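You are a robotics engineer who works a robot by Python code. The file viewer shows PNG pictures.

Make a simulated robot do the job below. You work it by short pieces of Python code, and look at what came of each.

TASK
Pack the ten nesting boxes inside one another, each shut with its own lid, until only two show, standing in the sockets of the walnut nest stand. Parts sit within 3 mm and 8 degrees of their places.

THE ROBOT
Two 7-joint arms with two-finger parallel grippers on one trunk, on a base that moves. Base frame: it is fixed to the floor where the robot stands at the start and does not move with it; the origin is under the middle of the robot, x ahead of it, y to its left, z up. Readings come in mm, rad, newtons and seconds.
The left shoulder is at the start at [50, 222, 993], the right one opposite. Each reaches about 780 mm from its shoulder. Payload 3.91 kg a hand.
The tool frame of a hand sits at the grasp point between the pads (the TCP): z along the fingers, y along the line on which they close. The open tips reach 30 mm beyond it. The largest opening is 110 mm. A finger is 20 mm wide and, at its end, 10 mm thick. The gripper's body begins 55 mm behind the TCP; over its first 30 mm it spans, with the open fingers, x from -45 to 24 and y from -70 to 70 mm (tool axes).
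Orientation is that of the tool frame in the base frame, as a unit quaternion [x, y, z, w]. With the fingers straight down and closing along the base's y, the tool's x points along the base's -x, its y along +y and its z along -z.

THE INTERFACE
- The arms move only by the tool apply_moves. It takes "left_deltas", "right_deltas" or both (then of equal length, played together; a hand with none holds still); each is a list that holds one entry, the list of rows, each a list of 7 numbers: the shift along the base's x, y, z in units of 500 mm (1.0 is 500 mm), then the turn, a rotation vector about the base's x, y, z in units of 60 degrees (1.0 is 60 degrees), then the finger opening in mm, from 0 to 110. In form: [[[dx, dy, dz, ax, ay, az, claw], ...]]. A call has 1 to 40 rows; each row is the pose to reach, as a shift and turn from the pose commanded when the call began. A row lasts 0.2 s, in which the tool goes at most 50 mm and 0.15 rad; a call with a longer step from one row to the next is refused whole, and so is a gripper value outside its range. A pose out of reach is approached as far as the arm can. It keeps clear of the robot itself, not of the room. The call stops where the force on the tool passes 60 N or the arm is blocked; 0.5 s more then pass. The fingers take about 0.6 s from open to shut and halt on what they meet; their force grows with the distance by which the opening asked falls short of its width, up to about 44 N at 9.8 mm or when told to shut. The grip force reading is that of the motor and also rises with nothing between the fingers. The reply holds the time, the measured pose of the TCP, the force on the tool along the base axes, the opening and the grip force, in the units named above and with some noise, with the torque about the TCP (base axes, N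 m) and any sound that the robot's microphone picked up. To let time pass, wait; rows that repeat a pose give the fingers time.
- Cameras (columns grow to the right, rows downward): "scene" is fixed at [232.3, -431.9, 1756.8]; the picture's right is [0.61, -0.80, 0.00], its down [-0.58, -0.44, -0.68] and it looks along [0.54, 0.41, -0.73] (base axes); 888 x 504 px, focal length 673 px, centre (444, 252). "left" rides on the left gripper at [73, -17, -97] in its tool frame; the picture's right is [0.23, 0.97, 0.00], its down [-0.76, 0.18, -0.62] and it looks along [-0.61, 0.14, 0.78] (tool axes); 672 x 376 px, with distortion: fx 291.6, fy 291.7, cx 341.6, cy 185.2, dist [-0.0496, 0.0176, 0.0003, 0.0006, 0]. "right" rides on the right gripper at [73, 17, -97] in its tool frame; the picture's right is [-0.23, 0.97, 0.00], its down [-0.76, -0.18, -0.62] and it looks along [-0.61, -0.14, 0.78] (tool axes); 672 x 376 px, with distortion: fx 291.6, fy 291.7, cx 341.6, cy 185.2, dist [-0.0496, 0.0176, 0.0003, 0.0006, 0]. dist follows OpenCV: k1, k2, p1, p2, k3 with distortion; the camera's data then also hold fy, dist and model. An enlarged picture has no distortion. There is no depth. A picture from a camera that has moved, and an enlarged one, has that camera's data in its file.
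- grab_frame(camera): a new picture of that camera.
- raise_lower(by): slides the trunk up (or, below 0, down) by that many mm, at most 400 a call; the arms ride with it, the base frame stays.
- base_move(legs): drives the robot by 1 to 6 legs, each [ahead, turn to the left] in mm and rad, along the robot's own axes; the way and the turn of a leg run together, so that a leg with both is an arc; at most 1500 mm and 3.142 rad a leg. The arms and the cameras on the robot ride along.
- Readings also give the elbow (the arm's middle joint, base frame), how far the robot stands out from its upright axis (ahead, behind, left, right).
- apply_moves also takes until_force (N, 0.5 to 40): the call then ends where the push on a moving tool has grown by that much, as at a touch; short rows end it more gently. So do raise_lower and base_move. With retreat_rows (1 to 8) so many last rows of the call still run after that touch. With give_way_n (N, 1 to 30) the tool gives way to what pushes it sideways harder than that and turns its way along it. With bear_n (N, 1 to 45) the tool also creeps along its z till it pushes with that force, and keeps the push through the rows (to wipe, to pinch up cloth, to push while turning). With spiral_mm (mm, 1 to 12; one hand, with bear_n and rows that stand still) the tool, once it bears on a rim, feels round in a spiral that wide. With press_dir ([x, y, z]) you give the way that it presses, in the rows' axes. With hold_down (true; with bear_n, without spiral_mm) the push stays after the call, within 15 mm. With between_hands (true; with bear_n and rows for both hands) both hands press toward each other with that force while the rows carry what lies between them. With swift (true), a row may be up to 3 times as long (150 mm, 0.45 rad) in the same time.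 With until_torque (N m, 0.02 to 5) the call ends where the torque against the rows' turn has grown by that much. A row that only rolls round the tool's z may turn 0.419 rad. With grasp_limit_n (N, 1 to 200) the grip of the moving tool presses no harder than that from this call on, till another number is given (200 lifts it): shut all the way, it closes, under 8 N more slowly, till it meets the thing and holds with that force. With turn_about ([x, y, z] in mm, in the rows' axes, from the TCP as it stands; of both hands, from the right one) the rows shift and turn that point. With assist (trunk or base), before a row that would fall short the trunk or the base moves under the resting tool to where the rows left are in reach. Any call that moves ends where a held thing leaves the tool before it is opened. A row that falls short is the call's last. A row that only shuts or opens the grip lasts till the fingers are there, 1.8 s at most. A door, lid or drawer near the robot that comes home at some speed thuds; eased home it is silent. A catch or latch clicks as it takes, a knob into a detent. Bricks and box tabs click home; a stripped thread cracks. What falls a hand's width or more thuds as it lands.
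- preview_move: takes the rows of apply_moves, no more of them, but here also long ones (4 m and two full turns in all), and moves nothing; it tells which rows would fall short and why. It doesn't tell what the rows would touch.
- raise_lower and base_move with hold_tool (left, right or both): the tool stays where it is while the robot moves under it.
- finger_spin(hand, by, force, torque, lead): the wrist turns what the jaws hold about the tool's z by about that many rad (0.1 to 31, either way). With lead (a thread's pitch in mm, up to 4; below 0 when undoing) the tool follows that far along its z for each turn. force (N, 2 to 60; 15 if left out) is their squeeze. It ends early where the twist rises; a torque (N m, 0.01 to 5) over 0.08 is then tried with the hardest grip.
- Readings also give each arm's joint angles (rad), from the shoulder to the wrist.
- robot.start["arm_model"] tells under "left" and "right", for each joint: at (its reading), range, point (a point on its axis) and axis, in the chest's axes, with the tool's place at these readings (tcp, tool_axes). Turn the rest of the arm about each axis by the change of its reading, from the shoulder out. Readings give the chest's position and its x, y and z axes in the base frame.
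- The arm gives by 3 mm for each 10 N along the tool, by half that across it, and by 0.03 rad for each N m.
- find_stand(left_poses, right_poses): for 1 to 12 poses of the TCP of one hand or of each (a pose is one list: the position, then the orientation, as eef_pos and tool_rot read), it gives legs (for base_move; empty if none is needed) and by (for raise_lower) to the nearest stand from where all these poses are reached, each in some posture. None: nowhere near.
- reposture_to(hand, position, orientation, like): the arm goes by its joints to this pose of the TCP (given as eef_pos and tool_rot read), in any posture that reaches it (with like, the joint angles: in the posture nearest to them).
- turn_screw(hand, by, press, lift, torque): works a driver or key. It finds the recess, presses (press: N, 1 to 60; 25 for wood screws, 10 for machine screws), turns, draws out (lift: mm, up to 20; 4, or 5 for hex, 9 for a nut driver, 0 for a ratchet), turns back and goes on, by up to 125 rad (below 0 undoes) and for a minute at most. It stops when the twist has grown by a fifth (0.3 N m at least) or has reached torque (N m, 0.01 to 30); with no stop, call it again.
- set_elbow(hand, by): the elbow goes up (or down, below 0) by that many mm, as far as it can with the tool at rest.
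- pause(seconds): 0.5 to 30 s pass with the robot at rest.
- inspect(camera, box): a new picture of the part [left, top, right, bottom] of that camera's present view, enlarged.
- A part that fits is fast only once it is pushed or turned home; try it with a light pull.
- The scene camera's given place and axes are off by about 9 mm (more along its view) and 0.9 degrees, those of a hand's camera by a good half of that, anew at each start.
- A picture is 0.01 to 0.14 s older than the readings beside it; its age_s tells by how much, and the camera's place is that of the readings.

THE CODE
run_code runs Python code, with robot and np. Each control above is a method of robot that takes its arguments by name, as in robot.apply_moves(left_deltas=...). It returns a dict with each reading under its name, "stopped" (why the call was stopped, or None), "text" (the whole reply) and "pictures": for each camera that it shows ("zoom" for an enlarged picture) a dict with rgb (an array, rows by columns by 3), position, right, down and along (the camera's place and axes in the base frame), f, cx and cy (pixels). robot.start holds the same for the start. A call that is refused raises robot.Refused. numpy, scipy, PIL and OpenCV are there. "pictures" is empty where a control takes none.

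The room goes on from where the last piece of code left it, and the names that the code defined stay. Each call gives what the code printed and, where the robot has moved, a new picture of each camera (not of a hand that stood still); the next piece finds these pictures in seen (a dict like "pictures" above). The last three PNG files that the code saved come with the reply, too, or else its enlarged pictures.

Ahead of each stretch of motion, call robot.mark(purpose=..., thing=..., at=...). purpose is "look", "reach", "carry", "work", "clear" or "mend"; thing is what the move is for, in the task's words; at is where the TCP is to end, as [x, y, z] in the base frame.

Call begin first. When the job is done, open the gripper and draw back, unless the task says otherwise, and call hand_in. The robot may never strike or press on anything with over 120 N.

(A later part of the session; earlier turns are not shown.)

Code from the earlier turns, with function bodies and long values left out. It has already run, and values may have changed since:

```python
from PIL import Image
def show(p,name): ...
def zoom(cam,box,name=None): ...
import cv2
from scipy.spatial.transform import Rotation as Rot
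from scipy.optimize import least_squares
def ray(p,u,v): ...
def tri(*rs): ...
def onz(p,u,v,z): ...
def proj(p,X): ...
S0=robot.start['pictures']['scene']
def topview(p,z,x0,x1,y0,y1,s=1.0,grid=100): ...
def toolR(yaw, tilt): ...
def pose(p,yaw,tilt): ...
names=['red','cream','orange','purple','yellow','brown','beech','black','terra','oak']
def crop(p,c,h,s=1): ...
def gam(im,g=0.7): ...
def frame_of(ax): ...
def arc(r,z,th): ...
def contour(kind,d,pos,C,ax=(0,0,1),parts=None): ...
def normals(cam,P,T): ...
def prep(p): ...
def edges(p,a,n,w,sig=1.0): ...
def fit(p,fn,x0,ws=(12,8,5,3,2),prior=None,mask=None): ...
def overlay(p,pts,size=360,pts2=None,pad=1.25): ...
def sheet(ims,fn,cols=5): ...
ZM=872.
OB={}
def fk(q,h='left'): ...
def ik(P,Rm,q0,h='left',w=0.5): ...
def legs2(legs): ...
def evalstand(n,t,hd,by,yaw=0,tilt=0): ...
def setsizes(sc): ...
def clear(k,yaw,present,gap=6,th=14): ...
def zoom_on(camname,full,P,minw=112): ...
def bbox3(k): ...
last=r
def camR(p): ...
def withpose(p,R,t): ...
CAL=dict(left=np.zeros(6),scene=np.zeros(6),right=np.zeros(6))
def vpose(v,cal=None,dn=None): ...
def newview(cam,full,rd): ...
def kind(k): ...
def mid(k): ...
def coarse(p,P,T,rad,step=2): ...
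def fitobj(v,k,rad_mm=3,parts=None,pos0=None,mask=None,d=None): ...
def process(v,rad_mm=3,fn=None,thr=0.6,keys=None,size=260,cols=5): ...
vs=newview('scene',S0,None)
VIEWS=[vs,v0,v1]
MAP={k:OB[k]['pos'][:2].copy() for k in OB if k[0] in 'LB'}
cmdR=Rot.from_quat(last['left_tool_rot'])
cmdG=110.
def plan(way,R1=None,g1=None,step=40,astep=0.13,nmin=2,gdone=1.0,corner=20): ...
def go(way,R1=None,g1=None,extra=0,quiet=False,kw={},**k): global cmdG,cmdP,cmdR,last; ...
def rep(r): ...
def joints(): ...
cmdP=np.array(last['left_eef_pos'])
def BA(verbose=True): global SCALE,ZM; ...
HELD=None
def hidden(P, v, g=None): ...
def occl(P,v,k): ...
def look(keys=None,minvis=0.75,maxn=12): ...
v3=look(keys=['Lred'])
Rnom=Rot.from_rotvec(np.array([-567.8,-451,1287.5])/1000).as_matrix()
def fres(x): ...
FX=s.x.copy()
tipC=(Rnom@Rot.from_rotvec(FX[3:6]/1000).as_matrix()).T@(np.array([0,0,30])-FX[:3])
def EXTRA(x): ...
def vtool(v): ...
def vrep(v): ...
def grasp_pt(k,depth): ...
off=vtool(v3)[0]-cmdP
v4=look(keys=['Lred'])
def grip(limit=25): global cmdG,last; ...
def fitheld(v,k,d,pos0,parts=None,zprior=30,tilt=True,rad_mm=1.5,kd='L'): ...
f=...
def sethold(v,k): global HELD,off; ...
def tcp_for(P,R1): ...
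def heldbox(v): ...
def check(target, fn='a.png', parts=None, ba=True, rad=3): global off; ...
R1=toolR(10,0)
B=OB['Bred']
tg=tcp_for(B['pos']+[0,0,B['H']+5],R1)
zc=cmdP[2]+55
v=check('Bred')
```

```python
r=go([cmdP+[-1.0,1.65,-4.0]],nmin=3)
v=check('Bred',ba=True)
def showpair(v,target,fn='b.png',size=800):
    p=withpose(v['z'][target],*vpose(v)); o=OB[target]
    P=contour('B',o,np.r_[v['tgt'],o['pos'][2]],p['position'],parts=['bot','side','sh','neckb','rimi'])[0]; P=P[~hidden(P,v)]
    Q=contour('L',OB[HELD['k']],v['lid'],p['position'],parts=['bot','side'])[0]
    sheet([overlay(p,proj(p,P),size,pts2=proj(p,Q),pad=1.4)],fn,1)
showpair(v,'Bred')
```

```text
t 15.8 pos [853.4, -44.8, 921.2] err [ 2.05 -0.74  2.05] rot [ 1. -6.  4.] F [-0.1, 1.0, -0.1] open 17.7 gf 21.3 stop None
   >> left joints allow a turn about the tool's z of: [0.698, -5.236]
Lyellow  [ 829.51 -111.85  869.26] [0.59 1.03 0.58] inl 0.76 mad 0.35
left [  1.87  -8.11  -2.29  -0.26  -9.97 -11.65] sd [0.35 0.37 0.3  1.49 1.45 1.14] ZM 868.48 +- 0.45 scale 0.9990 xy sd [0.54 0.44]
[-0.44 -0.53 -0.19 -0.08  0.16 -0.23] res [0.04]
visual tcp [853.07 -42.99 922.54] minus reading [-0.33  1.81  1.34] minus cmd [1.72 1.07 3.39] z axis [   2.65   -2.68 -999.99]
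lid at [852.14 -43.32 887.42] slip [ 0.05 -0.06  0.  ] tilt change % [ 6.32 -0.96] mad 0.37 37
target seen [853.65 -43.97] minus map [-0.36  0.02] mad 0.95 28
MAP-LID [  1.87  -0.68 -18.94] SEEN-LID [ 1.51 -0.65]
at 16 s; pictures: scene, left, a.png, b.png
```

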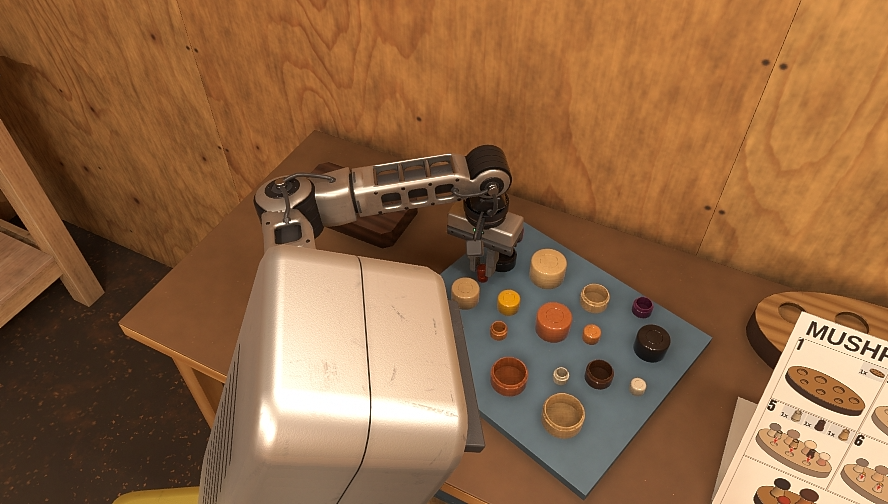

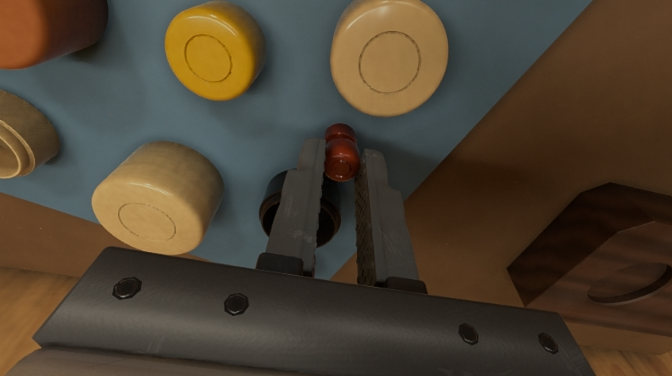

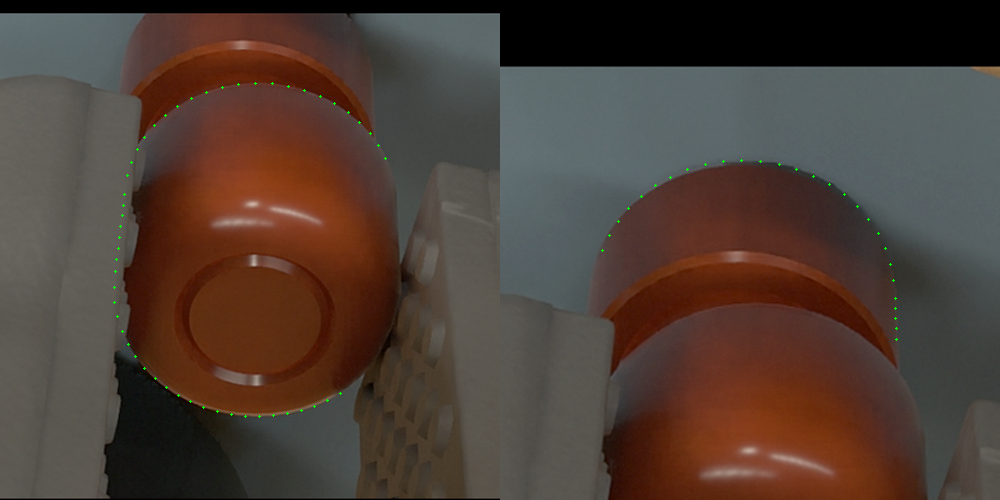

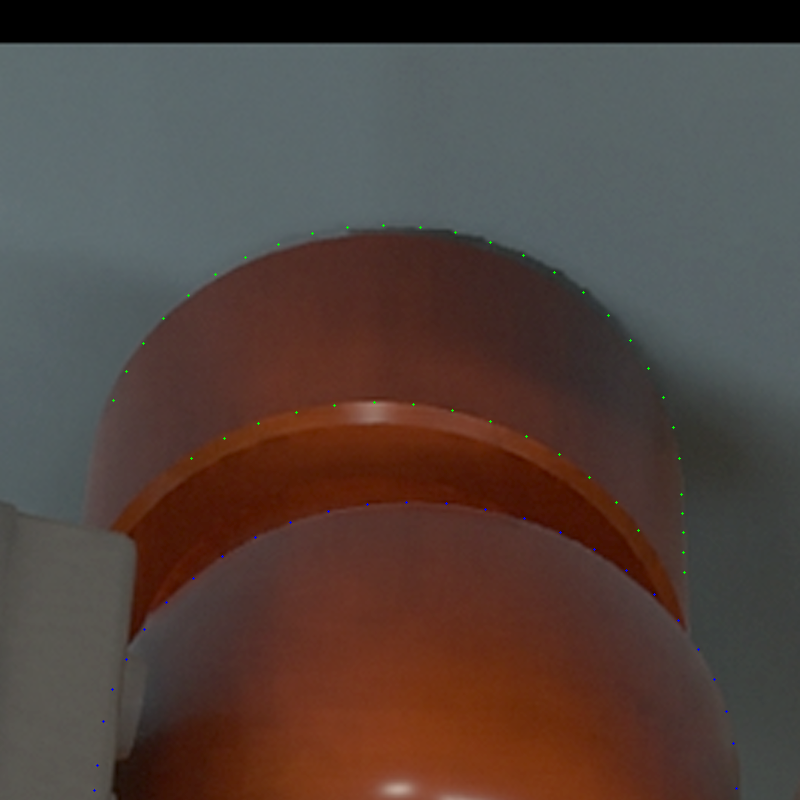

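```python
import time
def prep(p):
    if '_g2' not in p:
        g=(p['rgb'].astype(np.float32)/255)**0.7*255
        h=np.stack([(g[...,0]-g[...,2])*1.0,(g[...,1]-(g[...,0]+g[...,2])/2)*1.0,g.mean(2)*0.9],-1)
        p['_g2']=cv2.GaussianBlur(h,(0,0),0.7)
    return p['_g2']
def withpose(p,R,t):
    if 'rgb' in p: prep(p)
    q=dict(p);q['position']=t;q['right'],q['down'],q['along']=R.T
    return q
def zoom_on(camname,full,P,minw=112):
    uv=proj(full,P); H,W=full['rgb'].shape[:2]; uv=np.clip(uv,0,[W,H]); lo=uv.min(0);hi=uv.max(0);c=(lo+hi)/2
    w=max(minw,(hi-lo)[0]*1.3,(hi-lo)[1]*1.3*W/H);h=w*H/W
    w=min(w,W);h=min(h,H)
    c=np.clip(c,[w/2,h/2],[W-w/2,H-h/2])
    return zoom(camname,[int(c[0]-w/2),int(c[1]-h/2),int(c[0]+w/2),int(c[1]+h/2)])
def hidden(P,v,g=None):
    if v['cam']=='scene': return np.zeros(len(P),bool)
    g=v.get('g',110) if g is None else g
    C=vpose(v)[1]; tp,Rt=vtool(v); ts=np.linspace(0.02,0.995,200)
    W=C+ts[None,:,None]*(P-C)[:,None,:]; Q=(W-tp)@Rt; x,y,z=Q[...,0],np.abs(Q[...,1]),Q[...,2]
    h=(np.abs(x)<11.5)&(y>g/2-1.0)&(y<g/2+12)&(z<31)&(z>-60)
    h|=(np.abs(x)<13)&(y>g/2-1.0)&(y<g/2+19)&(z<5)&(z>-60)
    h|=(x<26)&(x>-60)&(y<75)&(z<-52)
    if v.get('held') is not None:
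        c,R,H=v['held']; d=W-c; h|=(np.hypot(d[...,0],d[...,1])<R+0.7)&(d[...,2]>-0.7)&(d[...,2]<H)
    return h.any(1)
SH=dict(R0=9.12,dR=2.31,HL0=14.3,dHL=2.76,HB0=16.5,dHB=1.22,f=3.2,wi=3.55,wn=2.45,zbL=0.2,zbB=0.4)
_contour=contour
def shape(k,S=None):
    S=S or SH; i=names.index(k[1:]); R=S['R0']+S['dR']*i
    if k[0]=='L': return dict(R=R,H=S['HL0']+S['dHL']*i,f=S['f'],k=0.52,zb=S['zbL'])
    H=S['HB0']+S['dHB']*i
    return dict(R=R,H=H,Hs=H-5.0,Rn=R-S['wn'],Ri=R-S['wi'],t=3.0,zb=S['zbB'])
def contour(kind,d,pos,C,ax=(0,0,1),parts=None):
    P,T,lab=_contour(kind,d,pos,C,ax,parts)
    if 'zb' in d: P[lab=='bot',2]+=d['zb']-(0.2 if kind=='L' else 0.4)
    return P,T,lab
PB=['bot','side','rimi']
def measure(v,k,pos,w):
    p=withpose(v['z'][k],*vpose(v)); P,T,lab=contour(k[0],shape(k),pos,p['position'],parts=PB if k[0]=='B' else None)
    a,n=normals(p,P,T); e,ok,st=edges(p,a,n,w)
    if k not in v.setdefault('vis',{}): v['vis'][k]=~hidden(P,v)&~occl(P,v,k)
    return dict(e=e,n=n,ok=ok&v['vis'][k],K={a:p[a] for a in('f','cx','cy')},ppm=p['f']/np.linalg.norm(pos-p['position']))
def eres(m,k,pos,R,t,S=None):
    P=contour(k[0],shape(k,S),pos,t,parts=PB if k[0]=='B' else None)[0]; c=(P-t)@R
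    uv=c[:,:2]/c[:,2:]*m['K']['f']+[m['K']['cx'],m['K']['cy']]
    return ((uv-m['e'])*m['n']).sum(1)[m['ok']]/np.hypot(0.3,0.05*m['ppm'])
NS=np.array([.7,.7,.7,1.5,1.5,1.5])
def localise(v,keys,ws=(25,14,8,4,3)):
    for w in ws:
        M={k:measure(v,k,OB[k]['pos'],w) for k in keys}
        def res(dn):
            R,t=vpose(v,dn=dn); return np.r_[np.concatenate([eres(M[k],k,OB[k]['pos'],R,t) for k in keys]),2*dn/NS]
        s=least_squares(res,v['dn'],loss='soft_l1' if w>10 else 'cauchy',f_scale=max(2,w/3)); v['dn']=s.x
    R,t=vpose(v); sd=2*np.sqrt(np.diag(np.linalg.inv(s.jac.T@s.jac)))
    print('dn',v['dn'],'sd',sd,{k:(int(M[k]['ok'].sum()),round(float(np.median(np.abs(eres(M[k],k,OB[k]['pos'],R,t)))),1)) for k in keys if M[k]['ok'].any()})
    v['use']={k:OB[k].get('id',k) for k in keys}
from scipy.sparse import lil_matrix
def EBA(views,w=4,shp=True):
    global ZM
    ids=sorted({i for v in views for i in v['use'].values()}); ix={k:i for i,k in enumerate(ids)}; sk=list(SH)
    M=[(j,k,ix[i],measure(v,k,np.r_[MAP[i],ZM],w)) for j,v in enumerate(views) for k,i in v['use'].items()]
    M=[m for m in M if m[3]['ok'].sum()>5]
    n1=13+len(sk); n2=n1+2*len(ids)
    x0=np.r_[CAL['left'],CAL['scene'],ZM,[SH[k] for k in sk],np.concatenate([MAP[k] for k in ids]),np.concatenate([v['dn'] for v in views])]
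    SG=np.array([NS*v.get('loose',1) for v in views]).ravel()
    def blocks(x,sel):
        S=dict(zip(sk,x[13:n1])); ps={}
        out=[]
        for b in sel:
            j,k,i,m=M[b]; v=views[j]
            if j not in ps: ps[j]=vpose(v,x[6:12] if v['cam']=='scene' else x[:6],x[n2+6*j:n2+6*j+6])
            out.append(eres(m,k,np.r_[x[n1+2*i:n1+2*i+2],x[12]],*ps[j],S))
        return out
    pri=lambda x:2*np.r_[x[:3]/6,x[3:6]/10,x[6:9]/10,x[9:12]/16,x[n2:]/SG,EXTRA(x),(x[13:n1]-x0[13:n1])/(1 if shp else .001),(x[n1:n2]-x0[n1:n2])/20]
    dep=[[b for b,(j,k,i,m) in enumerate(M) if c<n1 or (n1+2*i<=c<n1+2*i+2) or (n2+6*j<=c<n2+6*j+6)] for c in range(len(x0))]
    x=x0.copy(); allb=list(range(len(M)))
    r0=blocks(x,allb); st=np.r_[0,np.cumsum([len(a) for a in r0])]; p0=pri(x)
    J=np.zeros((st[-1],len(x)));Jp=np.zeros((len(p0),len(x)))
    for c in range(len(x)):
        y=x.copy();y[c]+=0.01
        for b,a in zip(dep[c],blocks(y,dep[c])): J[st[b]:st[b+1],c]=(a-r0[b])/0.01
        Jp[:,c]=(pri(y)-p0)/0.01
    r0=np.concatenate(r0); d=np.zeros(len(x))
    for it in range(25):
        r=r0+J@d; wt=1/(1+(r/1.5)**2); A=J.T@(J*wt[:,None])+Jp.T@Jp; d=-np.linalg.solve(A,J.T@(wt*r0)+Jp.T@p0)
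    x=x+d
    CAL['left']=x[:6].copy();CAL['scene']=x[6:12].copy();ZM=x[12];SH.update(zip(sk,map(float,x[13:n1])))
    for k in ids: MAP[k]=x[n1+2*ix[k]:n1+2*ix[k]+2].copy()
    for k in OB:
        if k[0]=='S': continue
        OB[k].update(shape(k))
        if not OB[k].get('gone'): OB[k]['pos']=np.r_[MAP[OB[k].get('id',k)],ZM]
    for j,v in enumerate(views): v['dn']=x[n2+6*j:n2+6*j+6].copy()
    print('EBA med',np.median(np.abs(r0)).round(2),'->',np.median(np.abs(r0+J@d)).round(2),'left',CAL['left'],'ZM %.2f'%ZM,{k:round(a,3) for k,a in SH.items()} if shp else '')
va,vb=VIEWS[-2],VIEWS[-1]
for u in VIEWS: u['use']={k:k for k in u['obs']}
t0=time.time(); EBA(VIEWS,5);EBA(VIEWS,3); print(time.time()-t0)
v=look(keys=['Bred'],minvis=0.3); localise(v,list(v['z'])); VIEWS[-1]=v; vrep(v)
localise(va,[k for k in va['z'] if k!='Lred']); vrep(va)
EBA(VIEWS,3)
for u in VIEWS[3:]: vrep(u)
```

```text
EBA med 1.52 -> 0.66 left [  1.94  -8.27  -2.27  -1.65 -10.31 -11.97] ZM 868.97 {'R0': 9.214, 'dR': 2.301, 'HL0': 14.317, 'dHL': 2.74, 'HB0': 16.651, 'dHB': 1.259, 'f': 4.505, 'wi': 3.636, 'wn': 2.45, 'zbL': -0.172, 'zbB': 0.604}
EBA med 0.64 -> 0.61 left [  1.95  -8.28  -2.27  -1.67 -10.41 -11.97] ZM 868.98 {'R0': 9.224, 'dR': 2.3, 'HL0': 14.311, 'dHL': 2.747, 'HB0': 16.644, 'dHB': 1.257, 'f': 4.565, 'wi': 3.648, 'wn': 2.45, 'zbL': -0.172, 'zbB': 0.617}
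2.0839853286743164
dn [-0.14 -0.76 -1.09 -0.33 -1.06 -1.8 ] sd [0.04 0.03 0.05 0.51 0.72 0.21] {'Bred': (32, 0.9), 'Lbeech': (51, 0.4), 'Lyellow': (70, 0.6), 'Bblack': (37, 0.8), 'Loak': (50, 0.9), 'Bbeech': (41, 1.0)}
visual tcp [853.43 -43.19 921.64] minus reading [0.03 1.61 0.44] minus cmd [2.07 0.87 2.49] z axis [   3.88   -2.92 -999.99]
dn [-0.24  1.07  0.48  1.07  0.04 -0.75] sd [0.06 0.08 0.08 1.28 0.86 0.46] {'Lyellow': (64, 0.8), 'Loak': (53, 0.7), 'Bred': (37, 0.8)}
visual tcp [855.57 -45.73 926.32] minus reading [-0.03  0.67  0.32] minus cmd [ 3.22 -0.02  3.17] z axis [   4.37   -1.36 -999.99]
EBA med 0.61 -> 0.61 left [  1.96  -8.29  -2.27  -1.73 -10.47 -11.94] ZM 868.96 {'R0': 9.23, 'dR': 2.3, 'HL0': 14.283, 'dHL': 2.752, 'HB0': 16.648, 'dHB': 1.252, 'f': 4.545, 'wi': 3.652, 'wn': 2.45, 'zbL': -0.149, 'zbB': 0.617}
visual tcp [ 750.91 -260.32 1070.22] minus reading [0.81 0.88 1.62] minus cmd [0.81 0.88 1.62] z axis [  -2.85   -2.   -999.99]
visual tcp [ 790.02 -202.74  956.6 ] minus reading [-0.08  1.86  1.2 ] minus cmd [1.47 1.5  2.4 ] z axis [   2.59   -2.91 -999.99]
visual tcp [ 785.13 -201.93  904.17] minus reading [0.53 0.27 0.27] minus cmd [2.18 1.83 2.52] z axis [   3.67   -1.44 -999.99]
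visual tcp [ 785.25 -201.82  904.03] minus reading [0.45 0.28 0.23] minus cmd [2.3  1.94 2.39] z axis [   3.93   -1.84 -999.99]
visual tcp [855.51 -45.68 926.28] minus reading [-0.09  0.72  0.28] minus cmd [3.16 0.02 3.13] z axis [   4.17   -2.05 -999.99]
visual tcp [853.35 -43.18 921.64] minus reading [-0.05  1.62  0.44] minus cmd [1.99 0.87 2.49] z axis [   3.78   -2.79 -999.99]
at 16 s; pictures: 160_zoom.png, 161_zoom.png, 162_zoom.png
```

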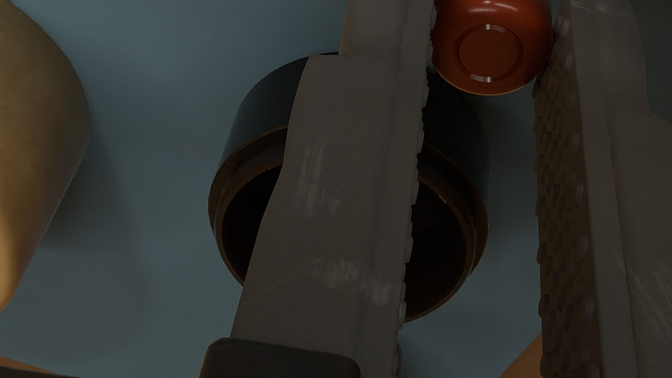

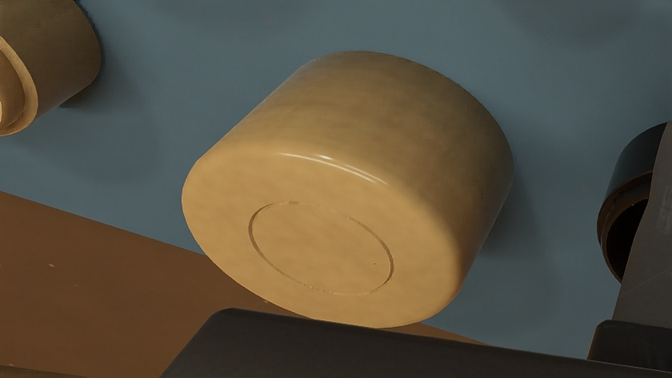

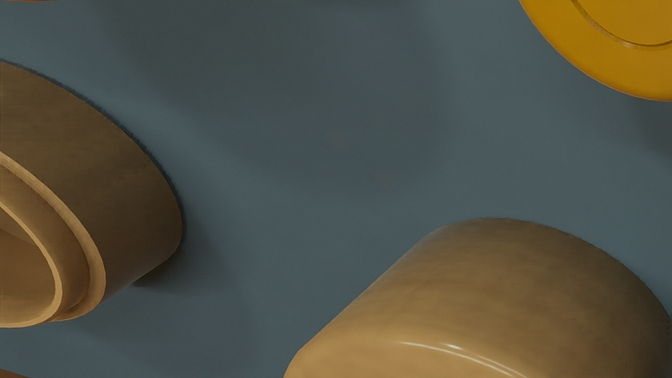

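```python
def check(target,fn='a.png',keep=True,skip=()):
    global off
    v=look(keys=[target] if target and target[0]!='S' else None,minvis=0.3,maxn=9)
    localise(v,[k for k in v['z'] if k not in skip]); 
    if keep: VIEWS.append(v)
    vrep(v); pc=withpose(v['full'],*vpose(v)); tp,Rt=vtool(v); off=tp-cmdP; ims=[]
    if HELD is not None:
        k=HELD['k']; v['z'][k]=zoom_on('left',pc,heldbox(v)); pred=tp+Rt@HELD['off']
        f=fitheld(v,k,OB[k],pred,tilt=False,zprior=0.02); f2=fitheld(v,k,OB[k],f['x'][:3],tilt=True,zprior=0.02,rad_mm=0)
        print('lid at',f['x'][:3],'slip',f['x'][:3]-pred,'tilt %',f2['x'][3:],'mad',round(f['mad'],2),f['n_in'])
        ims=[overlay(f['p'],f['a'][f['ok']],500,pad=1.7)]; v['lid']=f['x'][:3]
        v['held']=(f['x'][:3]-[0,0,HELD['drop']],HELD['R'],HELD['H']+HELD['drop'])
    if target and target[0]!='S':
        o=OB[target]; p=withpose(v['z'][target],*vpose(v))
        fnn=lambda x: contour(kind(target),o,np.r_[x,o['pos'][2]],p['position'],parts=PB if target[0]=='B' else None)
        x,g=fit(p,fnn,o['pos'][:2],ws=(8,5,3,2),prior=[9,9],mask=lambda P,a,l:~hidden(P,v)&~occl(P,v,target))
        print('target seen',x,'minus map',x-o['pos'][:2],'mad',round(g['mad'],2),int(g['ok'].sum())); v['tgt']=x
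        if HELD is not None: print('MAP-LID',o['pos']-v['lid'],'SEEN-LID',x-v['lid'][:2],'gap over rim',(v['lid'][2]-HELD['drop']-ZM-o['H']).round(2))
        else: print('TARGET-TCP',x-tp[:2],'tips over mat',(tp[2]-30-ZM).round(2))
        if g['ok'].sum()>2: ims.append(overlay(p,g['a'][g['ok']],500,pad=1.5))
    if ims: sheet(ims,fn,len(ims))
    return v
u=VIEWS[6]; OB['Lred']['pos']=np.r_[MAP['Lred'],ZM]; sethold(u,'Lred')
v=check('Bred',keep=False); showpair(v,'Bred')
```

```text
held Lred in tool [ 1.05 -0.08 34.43] moved [-0.37 -0.02  0.64] tilt fit [-0.9  -1.46] mad 0.25 49
dn [-0.21 -0.76 -1.12 -0.33 -1.13 -1.37] sd [0.03 0.03 0.05 0.49 0.69 0.2 ] {'Bred': (32, 1.0), 'Lbeech': (51, 0.5), 'Lyellow': (70, 0.6), 'Bblack': (36, 0.9), 'Loak': (50, 0.6), 'Bbeech': (41, 0.9)}
visual tcp [853.35 -43.18 921.6 ] minus reading [-0.05  1.62  0.4 ] minus cmd [2.   0.87 2.45] z axis [   3.94   -2.92 -999.99]
lid at [852.46 -43.56 887.17] slip [-0.01 -0.02  0.  ] tilt % [ 0.55 -0.3 ] mad 0.4 49
target seen [853.55 -44.41] minus map [-0.07  0.03] mad 0.32 29
MAP-LID [  1.17  -0.88 -18.21] SEEN-LID [ 1.1  -0.85] gap over rim 1.56
at 16 s; pictures: a.png, b.png
```

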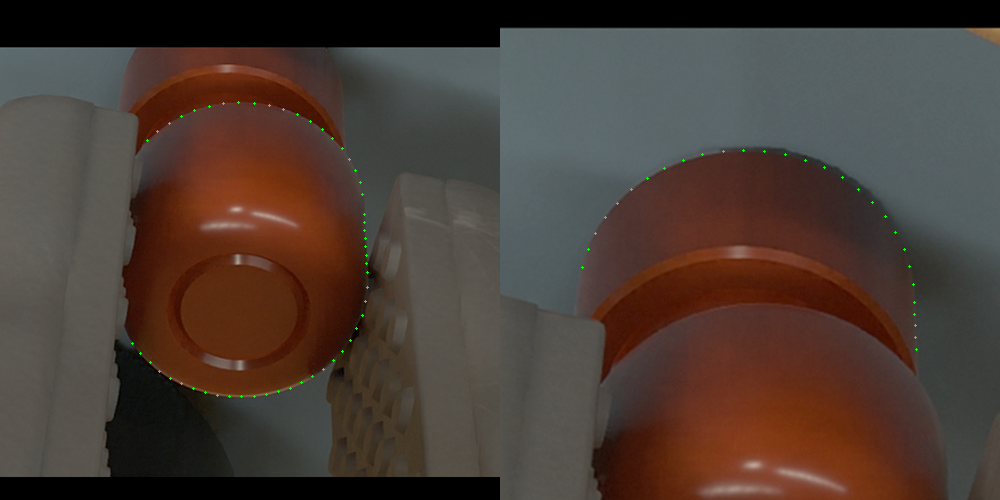

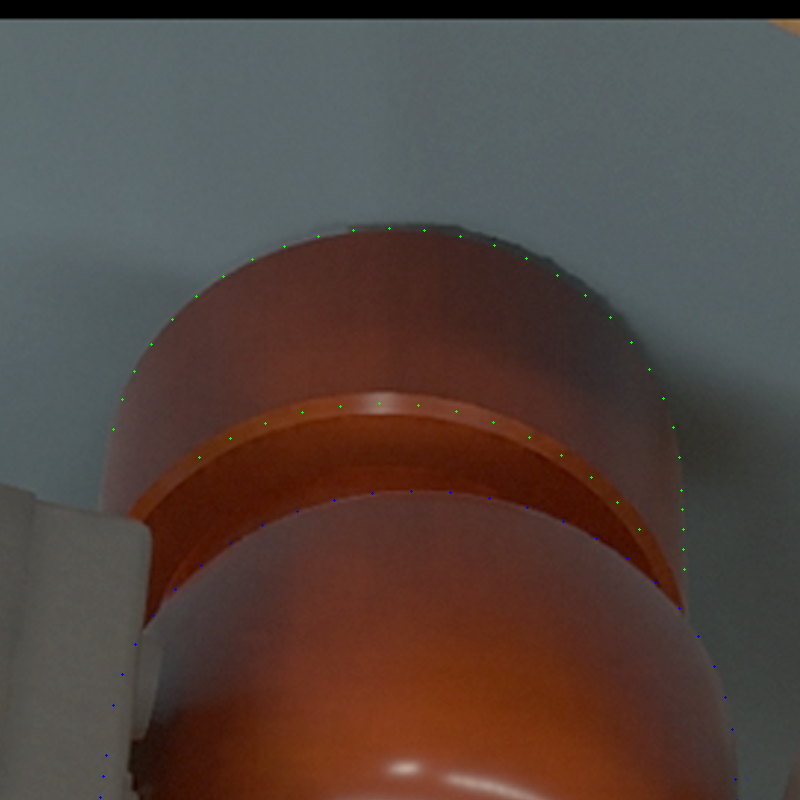

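```python
def fitheld(v,k,d,pos0,parts=None,zprior=0,tilt=True,rad_mm=1.5,kd='L'):
    p=withpose(v['z'][k],*vpose(v)); C=p['position']; pos=np.array(pos0,float); z=pos[2]
    ppm=p['f']/((pos-C)@p['along']); vv=dict(v); vv['held']=None; tl=1. if tilt else 0.
    fn=lambda x: contour(kd,d,np.array([x[0],x[1],z if zprior<0.1 else x[2]]),C,ax=(tl*x[3]/100,tl*x[4]/100,1),parts=parts)
    msk=lambda P,a,lab: ~hidden(P,vv,g=v['g']+2.0)
    if rad_mm>0:
        P,T,_=fn(np.r_[pos,0,0]); m=msk(P,0,0)
        sh=coarse(p,P[m],T[m],int(rad_mm*ppm)); a=proj(p,pos)[0]+sh; pos=onz(p,a[0],a[1],pos[2])
    x,f=fit(p,fn,np.r_[pos,0,0],ws=(8,5,3,2,2),prior=[30,30,30,5,5],mask=msk); f['p']=p; f['x']=x
    f['n_in']=int((f['ok']&(np.abs(f['r'])<1.2)).sum())
    return f
sethold(VIEWS[6],'Lred')
tp,Rt=vtool(v); d=OB['Bred']['pos']-(tp+Rt@HELD['off']); print(d)
r=go([cmdP+[d[0]*0.85,d[1]*0.9,0]],nmin=3)
v=check('Bred'); showpair(v,'Bred')
```

```text
held Lred in tool [ 0.6   0.08 35.07] moved [0.05 0.22 0.  ] tilt fit [4.33 2.3 ] mad 0.35 37
[  0.74  -1.13 -17.57]
t 16.6 pos [855.5, -45.0, 919.8] err [3.52 0.07 0.65] rot [-1. -6.  4.] F [-0.3, -0.1, -0.7] open 17.7 gf 21.3 stop None
   >> left joints allow a turn about the tool's z of: [0.698, -5.236]
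dn [-0.95  0.13  0.72 -2.27  1.64 -0.51] sd [0.04 0.03 0.05 0.53 0.76 0.21] {'Bred': (32, 0.5), 'Lbeech': (50, 0.4), 'Lyellow': (70, 0.5), 'Bblack': (36, 1.0), 'Loak': (48, 0.6), 'Bbeech': (41, 0.8)}
visual tcp [854.08 -44.23 920.78] minus reading [-1.42  0.77  0.98] minus cmd [2.09 0.84 1.63] z axis [   3.84   -3.09 -999.99]
lid at [853.5  -44.46 885.71] slip [-0.11 -0.09  0.  ] tilt % [6.35 1.07] mad 0.49 36
target seen [853.58 -44.45] minus map [-0.05 -0.01] mad 0.28 31
MAP-LID [  0.13   0.02 -16.75] SEEN-LID [0.08 0.02] gap over rim 0.1
at 17 s; pictures: scene, a.png, b.png
```

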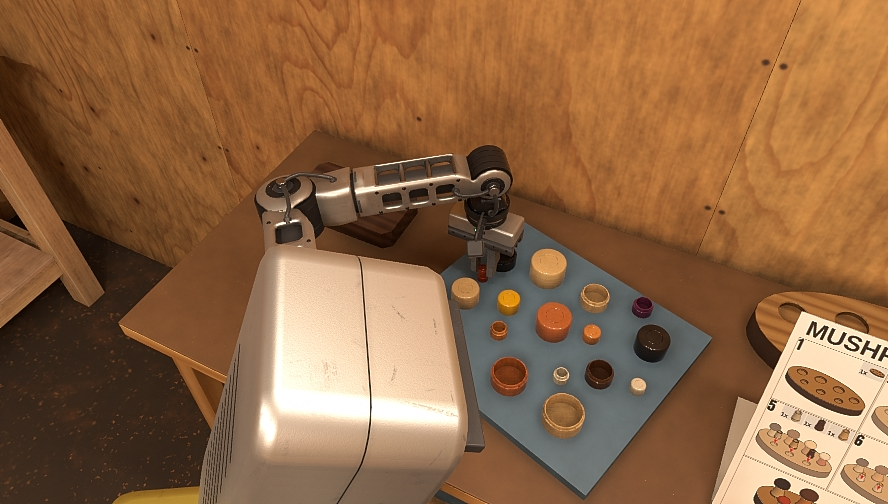

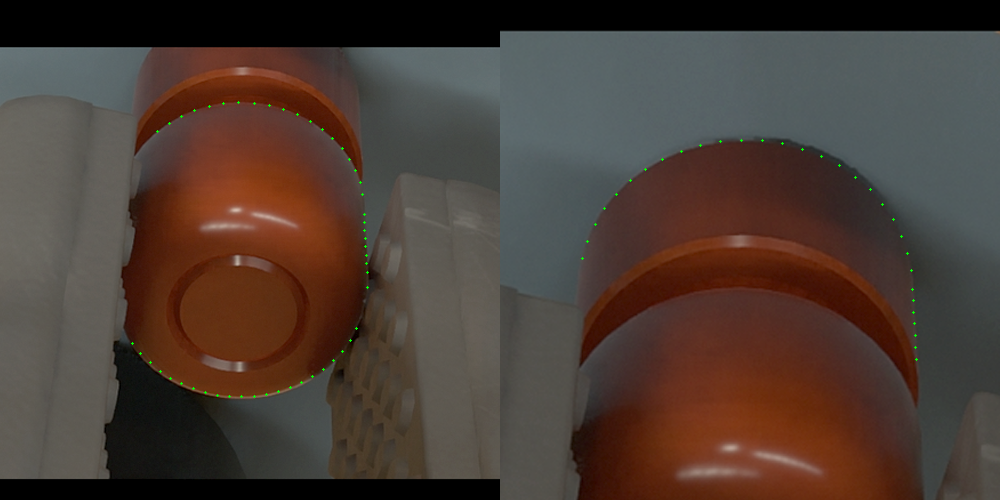

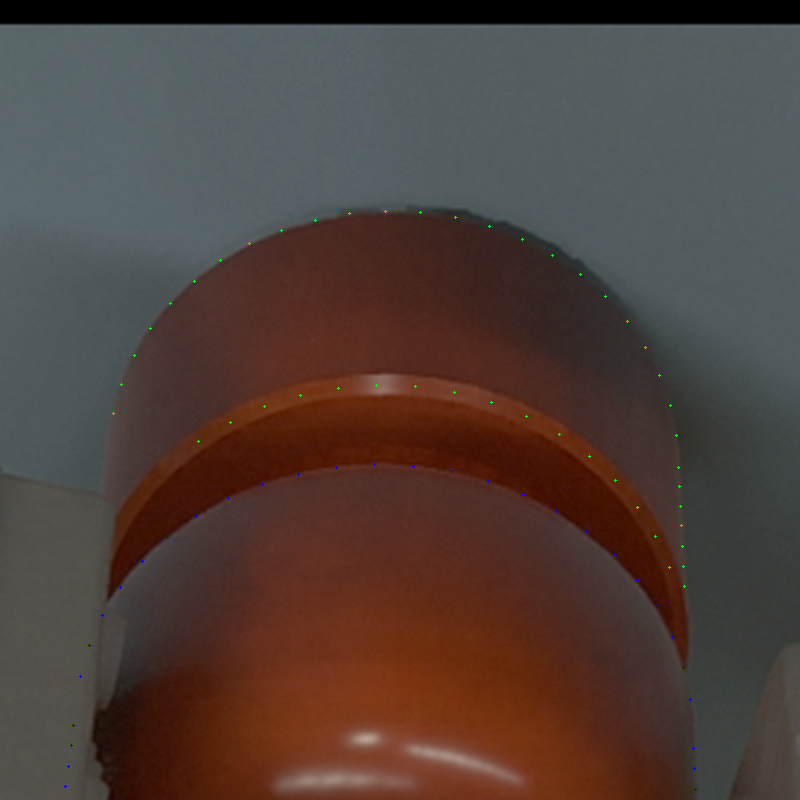

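```python
def press(dist,force,dxy=(0,0),step=1.2):
    global last,cmdP
    n=int(np.ceil(dist/step))
    rows=[[dxy[0]/500,dxy[1]/500,-dist*(i+1)/n/500,0,0,0,cmdG] for i in range(n)]
    r=robot.apply_moves(left_deltas=[rows],until_force=force); last=r
    cmdP=cmdP+[dxy[0],dxy[1],-dist]
    if r['stopped'] is not None: cmdP[2]=r['left_eef_pos'][2]-off[2]+0.5-0.3*max(0,r['left_force'][2])
    rep(r); print('torque',r['left_ft_torque']); return r
robot.mark(purpose='work',thing='red lid, pressed home on its box',at=[854,-44,915.5])
press(10,12)
v=check('Bred',keep=False,skip=['Bred']); showpair(v,'Bred')
```

```text
t 18.6 pos [855.0, -45.5, 915.6] err [ 3.02 -0.43  6.45] rot [ -1. -10.   2.] F [0.4, 0.3, 9.0] open 17.7 gf 21.0 stop None
   >> left joints allow a turn about the tool's z of: [0.698, -5.236]
torque [0.01, -0.03, -0.03]
dn [-0.5  -0.11 -0.93 -2.93  1.22 -1.07] sd [0.03 0.03 0.06 0.57 0.75 0.21] {'Lbeech': (53, 0.5), 'Lyellow': (70, 0.5), 'Bblack': (37, 1.1), 'Loak': (46, 0.8), 'Bbeech': (37, 0.7)}
visual tcp [854.23 -44.79 916.31] minus reading [-0.77  0.71  0.71] minus cmd [2.24 0.28 7.16] z axis [   8.32   -3.9  -999.96]
lid at [853.78 -45.07 881.23] slip [-0.13 -0.11  0.  ] tilt % [3.94 1.83] mad 0.55 42
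target seen [853.21 -45.18] minus map [-0.41 -0.74] mad 0.1 27
MAP-LID [ -0.15   0.63 -12.27] SEEN-LID [-0.57 -0.11] gap over rim -4.38
at 19 s; pictures: scene, left, a.png, b.png
```

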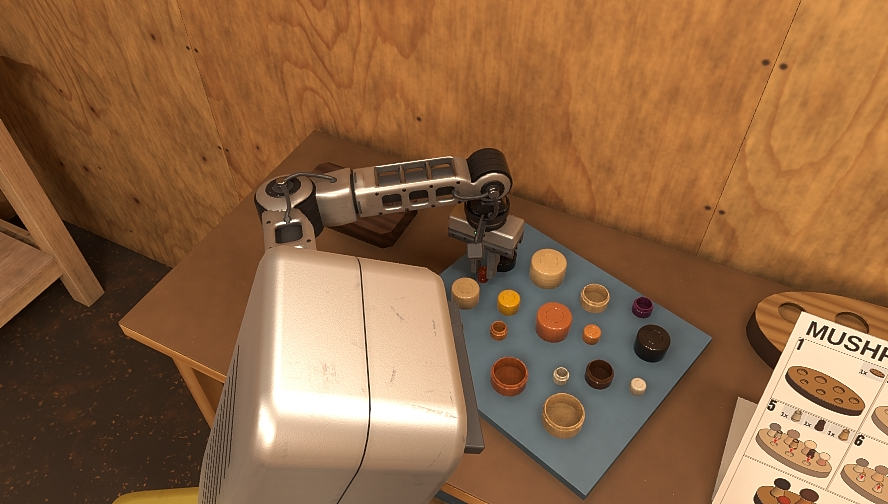

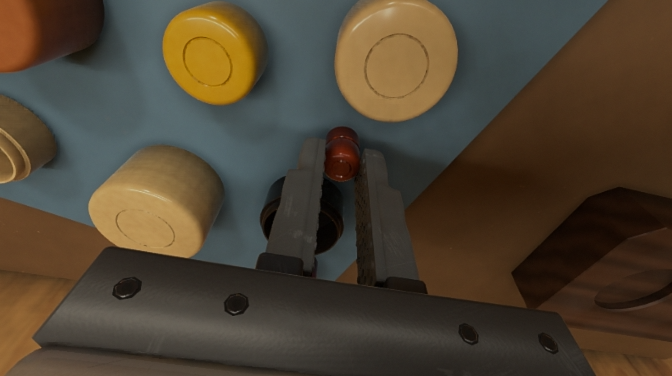

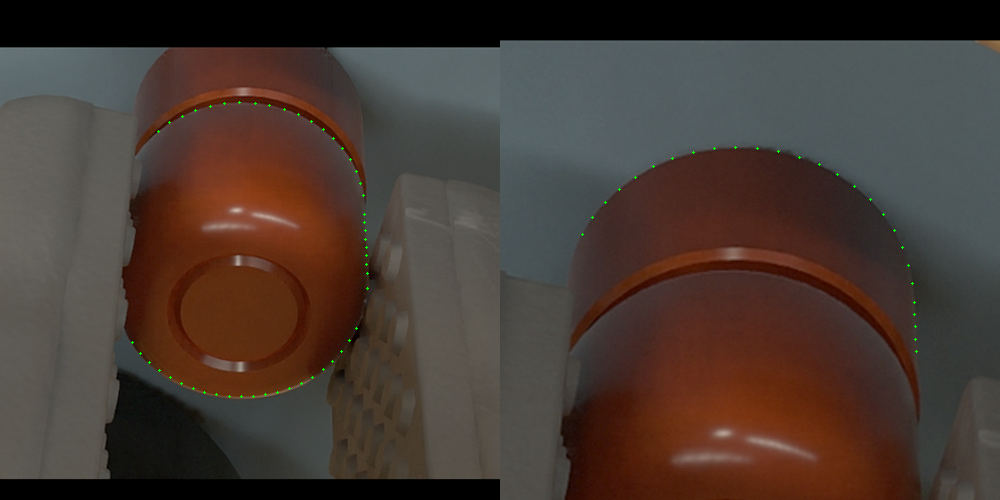

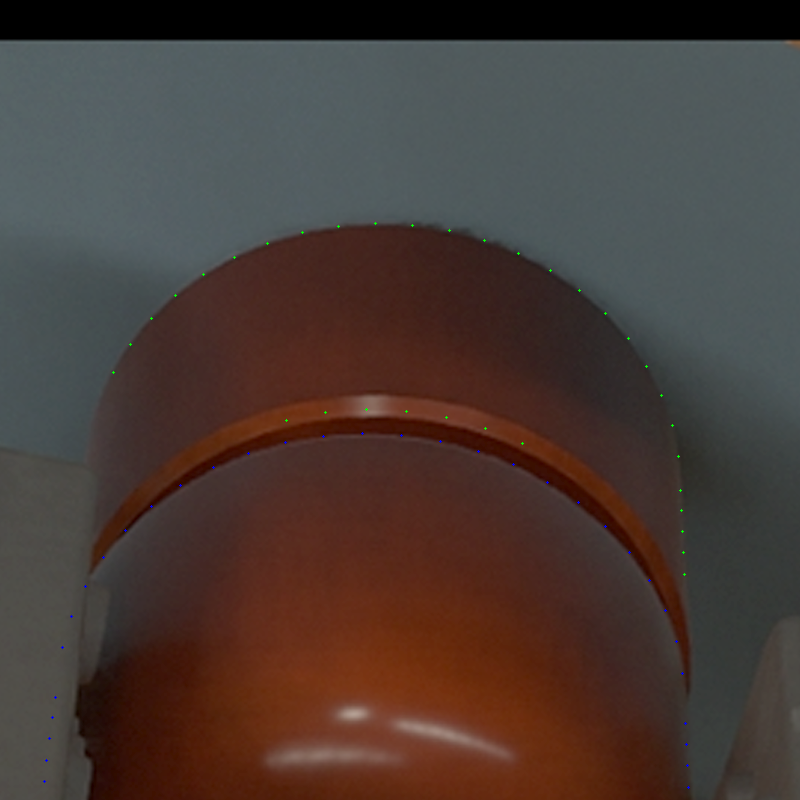

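```python
press(5,10)
v=check('Bred',keep=False,skip=['Bred']); showpair(v,'Bred')
def scenezoom(P,fn='c.png',h=130,s=3):
    pc=withpose(S0,*vpose(vs)); u,w=proj(pc,P)[0]; u=int(u);w=int(w)
    z=zoom('scene',[u-74,w-42,u+74,w+42]); im=gam(crop(z,(444,252),h,s))
    if fn: Image.fromarray(im).save(fn)
    return z
z=scenezoom(OB['Bred']['pos']+[0,0,12],h=90,s=4)
```

```text
t 20.5 pos [854.6, -45.5, 915.1] err [ 2.62 -0.43  7.71] rot [ -3. -14.   2.] F [0.6, -0.4, 3.5] open 17.7 gf 21.7 stop stopped in row 5 (left hand): the force on the tool changed by as much as was asked; the commanded pose now lies on the row's line, as far along as the tool got
   >> left joints allow a turn about the tool's z of: [0.698, -5.236]
   >> heard: snap
   >> stopped in row 5 (left hand): the force on the tool changed by as much as was asked; the commanded pose now lies on the row's line, as far along as the tool got
torque [-0.01, 0.0, 0.0]
dn [-0.79  0.59 -1.14 -1.34 -0.04 -0.78] sd [0.03 0.03 0.06 0.54 0.67 0.21] {'Lbeech': (51, 0.5), 'Lyellow': (70, 0.6), 'Bblack': (29, 0.5), 'Loak': (46, 0.7), 'Bbeech': (37, 0.6)}
visual tcp [854.53 -44.88 915.53] minus reading [-0.07  0.62  0.43] minus cmd [2.55 0.2  8.14] z axis [  12.32   -4.24 -999.92]
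lid at [854.27 -45.15 880.46] slip [-0.09 -0.1   0.  ] tilt % [2.72 0.67] mad 0.43 43
target seen [853.89 -45.35] minus map [ 0.26 -0.91] mad 0.18 26
MAP-LID [ -0.64   0.71 -11.5 ] SEEN-LID [-0.38 -0.2 ] gap over rim -5.15
at 20 s; pictures: scene, a.png, b.png, c.png
```

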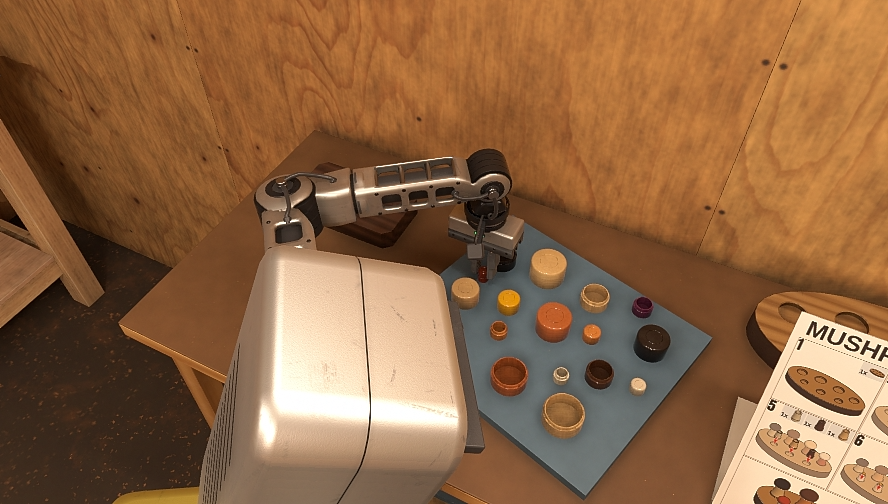

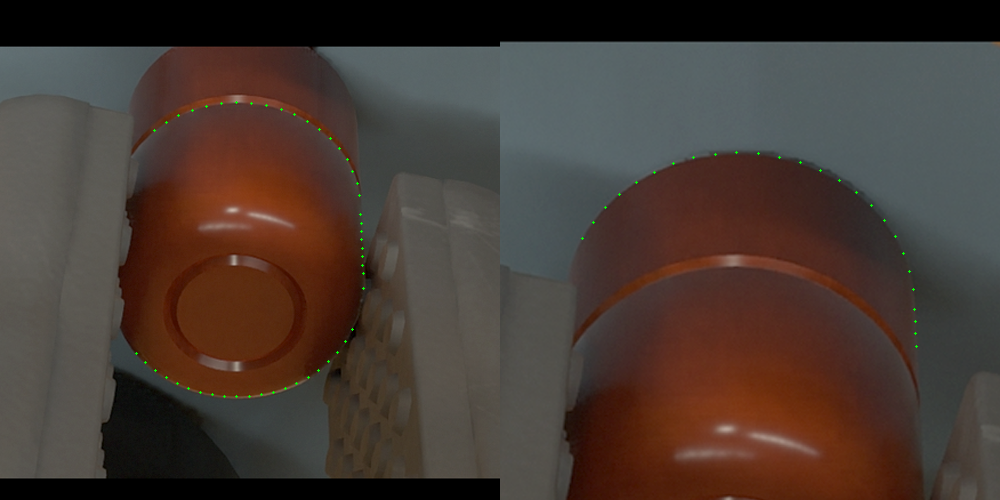

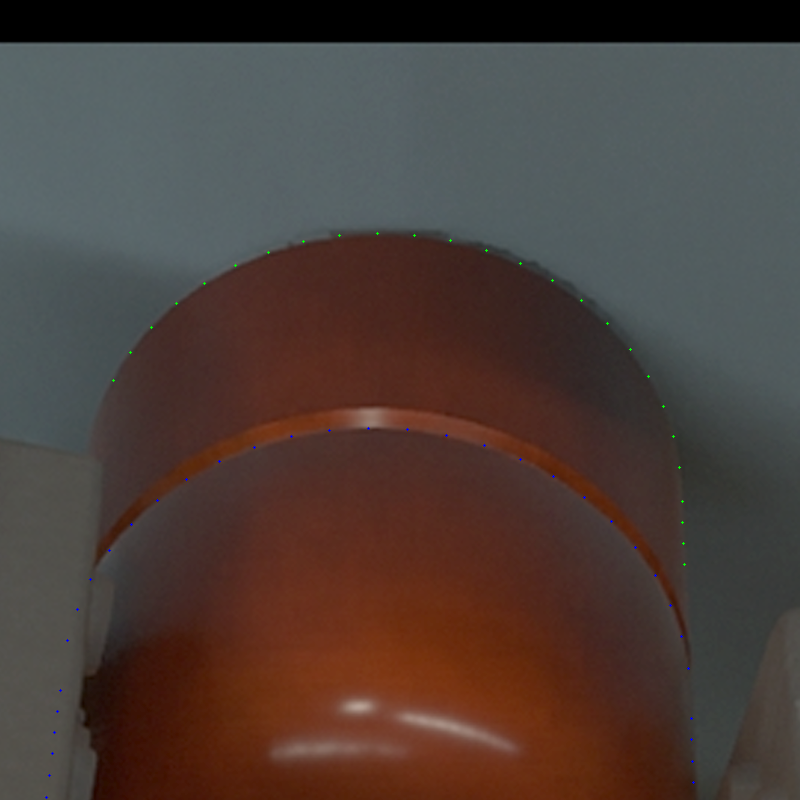

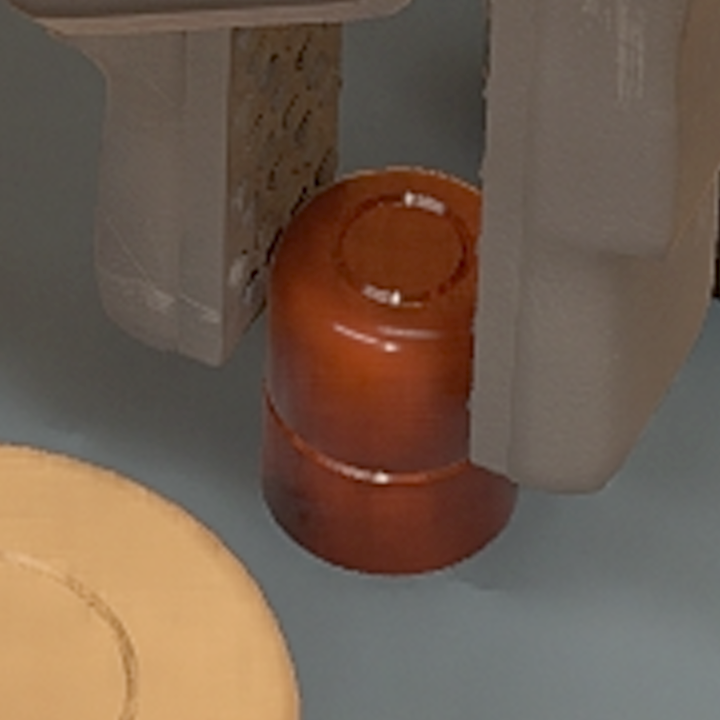

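```python
tp,Rt=vtool(v)
cmdP=np.array([cmdP[0]+2.1,cmdP[1]+0.9,tp[2]-0.5]); off=np.zeros(3)
def closed(n):
    HELD['drop']=OB['B'+n]['Hs']; OB['B'+n]['gone']=True
closed('red')
B=OB['Borange']; R1=toolR(10,0)
robot.mark(purpose='carry',thing='shut red box into the orange box',at=[float(a) for a in tcp_for(B['pos']+[0,0,3+HELD['drop']],R1)])
r=go([cmdP+[0,0,15]],nmin=3)
v=check(None); joints()
```

```text
t 21.3 pos [854.2, -45.9, 928.0] err [ 0.12 -1.73 -2.03] rot [-1. -6.  2.] F [-0.1, 0.0, 0.3] open 17.7 gf 21.6 stop None
   >> left joints allow a turn about the tool's z of: [0.698, -5.236]
dn [ 0.61 -0.68  0.05 -2.02 -0.25 -0.82] sd [0.04 0.03 0.06 0.56 0.68 0.22] {'Lbeech': (46, 0.4), 'Lyellow': (64, 0.5), 'Bblack': (35, 0.9), 'Loak': (55, 0.7), 'Bbeech': (50, 0.8)}
visual tcp [854.74 -44.31 929.19] minus reading [0.54 1.59 1.19] minus cmd [ 0.66 -0.14 -0.84] z axis [   4.47   -3.85 -999.98]
lid at [854.24 -44.58 894.12] slip [-0.06 -0.11  0.  ] tilt % [6.05 0.24] mad 0.39 34
q [2.075, 1.857, -1.986, 1.772, -1.695, 1.662, -2.178] elbow [635.6, 142.9, 1094.3] chest [255.0, -197.6, 1132.0]
at 21 s; pictures: scene, left, a.png
```

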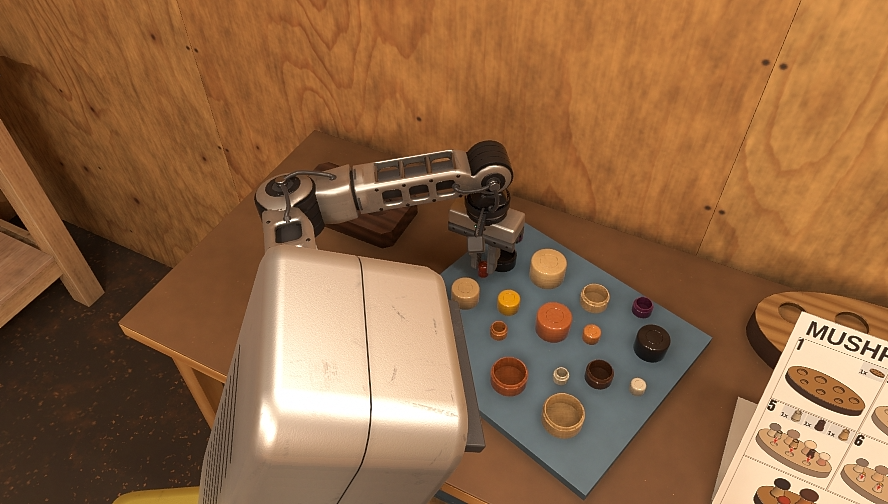

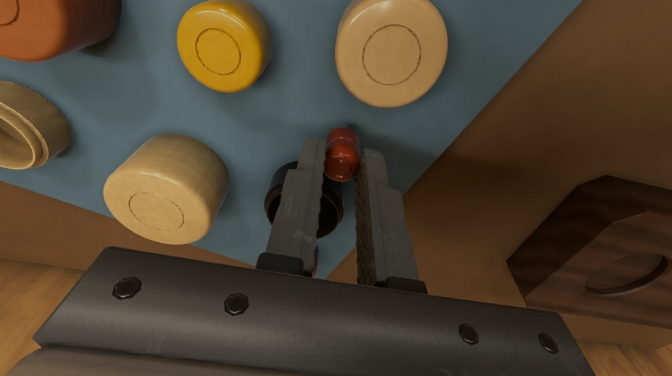

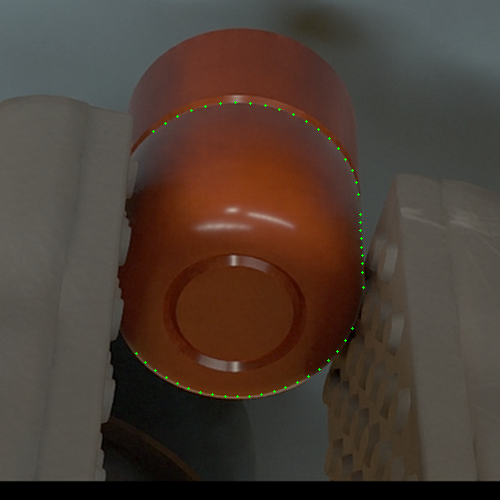

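```python
def plan(way,R1=None,g1=None,step=44,astep=0.135,nmin=2,corner=20,gat=0):
    pts=[cmdP]+[np.array(w,float) for w in way]
    R1=cmdR if R1 is None else R1; g1=cmdG if g1 is None else g1
    path=[pts[0]]
    for i in range(1,len(pts)-1):
        a,b,c=pts[i-1],pts[i],pts[i+1]; la=np.linalg.norm(b-a);lc=np.linalg.norm(c-b)
        p0=b-(b-a)/la*min(corner,la/2);p2=b+(c-b)/lc*min(corner,lc/2)
        path+=[(1-t)**2*p0+2*t*(1-t)*b+t*t*p2 for t in np.linspace(0,1,8)]
    path=np.array(path+[pts[-1]]); s=np.r_[0,np.cumsum(np.linalg.norm(np.diff(path,axis=0),axis=1)+1e-9)]
    rv=(R1*cmdR.inv()).as_rotvec(); L=s[-1]
    s0=min(gat,0.3*L)
    for n in range(nmin,41):
        t=np.arange(n+1)/n; e=t**2*(6-8*t+3*t**2)      # brisk start, soft end
        er=np.clip((e*L-s0)/(L-s0),0,1)
        if np.diff(e).max()*L<=step and np.diff(er).max()*np.linalg.norm(rv)<=astep: break
    rows=[]
    for i in range(1,n+1):
        p=np.array([np.interp(e[i]*L,s,path[:,j]) for j in range(3)])
        rows.append([float(a) for a in np.r_[(p-cmdP)/500,er[i]*rv/(np.pi/3),g1 if e[i-1]*L>=gat else cmdG]])
    return rows
def bottom(v,target=None,fn='b.png'):
    k=HELD['k']; b=OB['B'+k[1:]]
    f=fitheld(v,k,b,v['lid']-[0,0,HELD['drop']],parts=['bot'],tilt=False,kd='B',rad_mm=0)
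    print('box bottom',f['x'][:3],'minus lid',f['x'][:2]-v['lid'][:2],'mad',round(f['mad'],2),f['n_in'])
    if target: print('MAP-BOTTOM',OB[target]['pos']-f['x'][:3])
    v['bot']=f['x'][:3]
    if fn: sheet([overlay(f['p'],f['a'][f['ok']],500,pad=1.7)],fn,1)
tg=tcp_for(B['pos']+[0,0,B['H']+3.5+HELD['drop']],R1)-[0.3,0.3,-0.8]
zc=ZM+46+HELD['drop']+35
r=go([[cmdP[0],cmdP[1],zc],[*tg[:2],zc],tg],R1,corner=12,step=35); joints()
v=check('Borange'); bottom(v,'Borange')
```

```text
t 23.2 pos [774.9, -133.0, 936.7] err [-0.1  -2.81 -2.43] rot [-1. -6.  2.] F [0.5, 0.3, 0.0] open 17.7 gf 21.5 stop None
   >> left joints allow a turn about the tool's z of: [1.222, -4.712]
q [2.053, 1.77, -2.011, 2.114, -1.637, 1.642, -1.752] elbow [656.6, 129.9, 1109.8] chest [254.6, -197.6, 1132.8]
dn [0.6  0.82 0.17 0.94 0.42 0.55] sd [0.02 0.03 0.02 0.24 0.28 0.1 ] {'Borange': (63, 0.7), 'Lbrown': (70, 0.7), 'Bcream': (72, 0.8), 'Lterra': (70, 0.7), 'Byellow': (88, 1.3), 'Lbeech': (48, 0.5), 'Bbrown': (61, 0.8), 'Lorange': (70, 1.3), 'Lblack': (27, 0.9)}
visual tcp [ 775.21 -130.64  937.86] minus reading [0.31 2.36 1.16] minus cmd [ 0.2  -0.45 -1.27] z axis [   3.48   -2.02 -999.99]
lid at [ 774.65 -130.84  902.79] slip [-0.08 -0.11  0.  ] tilt % [-0.66 -0.51] mad 0.53 40
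target seen [ 774.68 -129.89] minus map [-0.02  0.02] mad 0.27 63
MAP-LID [  0.05   0.93 -33.83] SEEN-LID [0.03 0.95] gap over rim 3.02
box bottom [ 774.28 -130.99  891.14] minus lid [-0.36 -0.15] mad 0.16 22
MAP-BOTTOM [  0.42   1.08 -22.18]
at 23 s; pictures: scene, left, a.png, b.png
```

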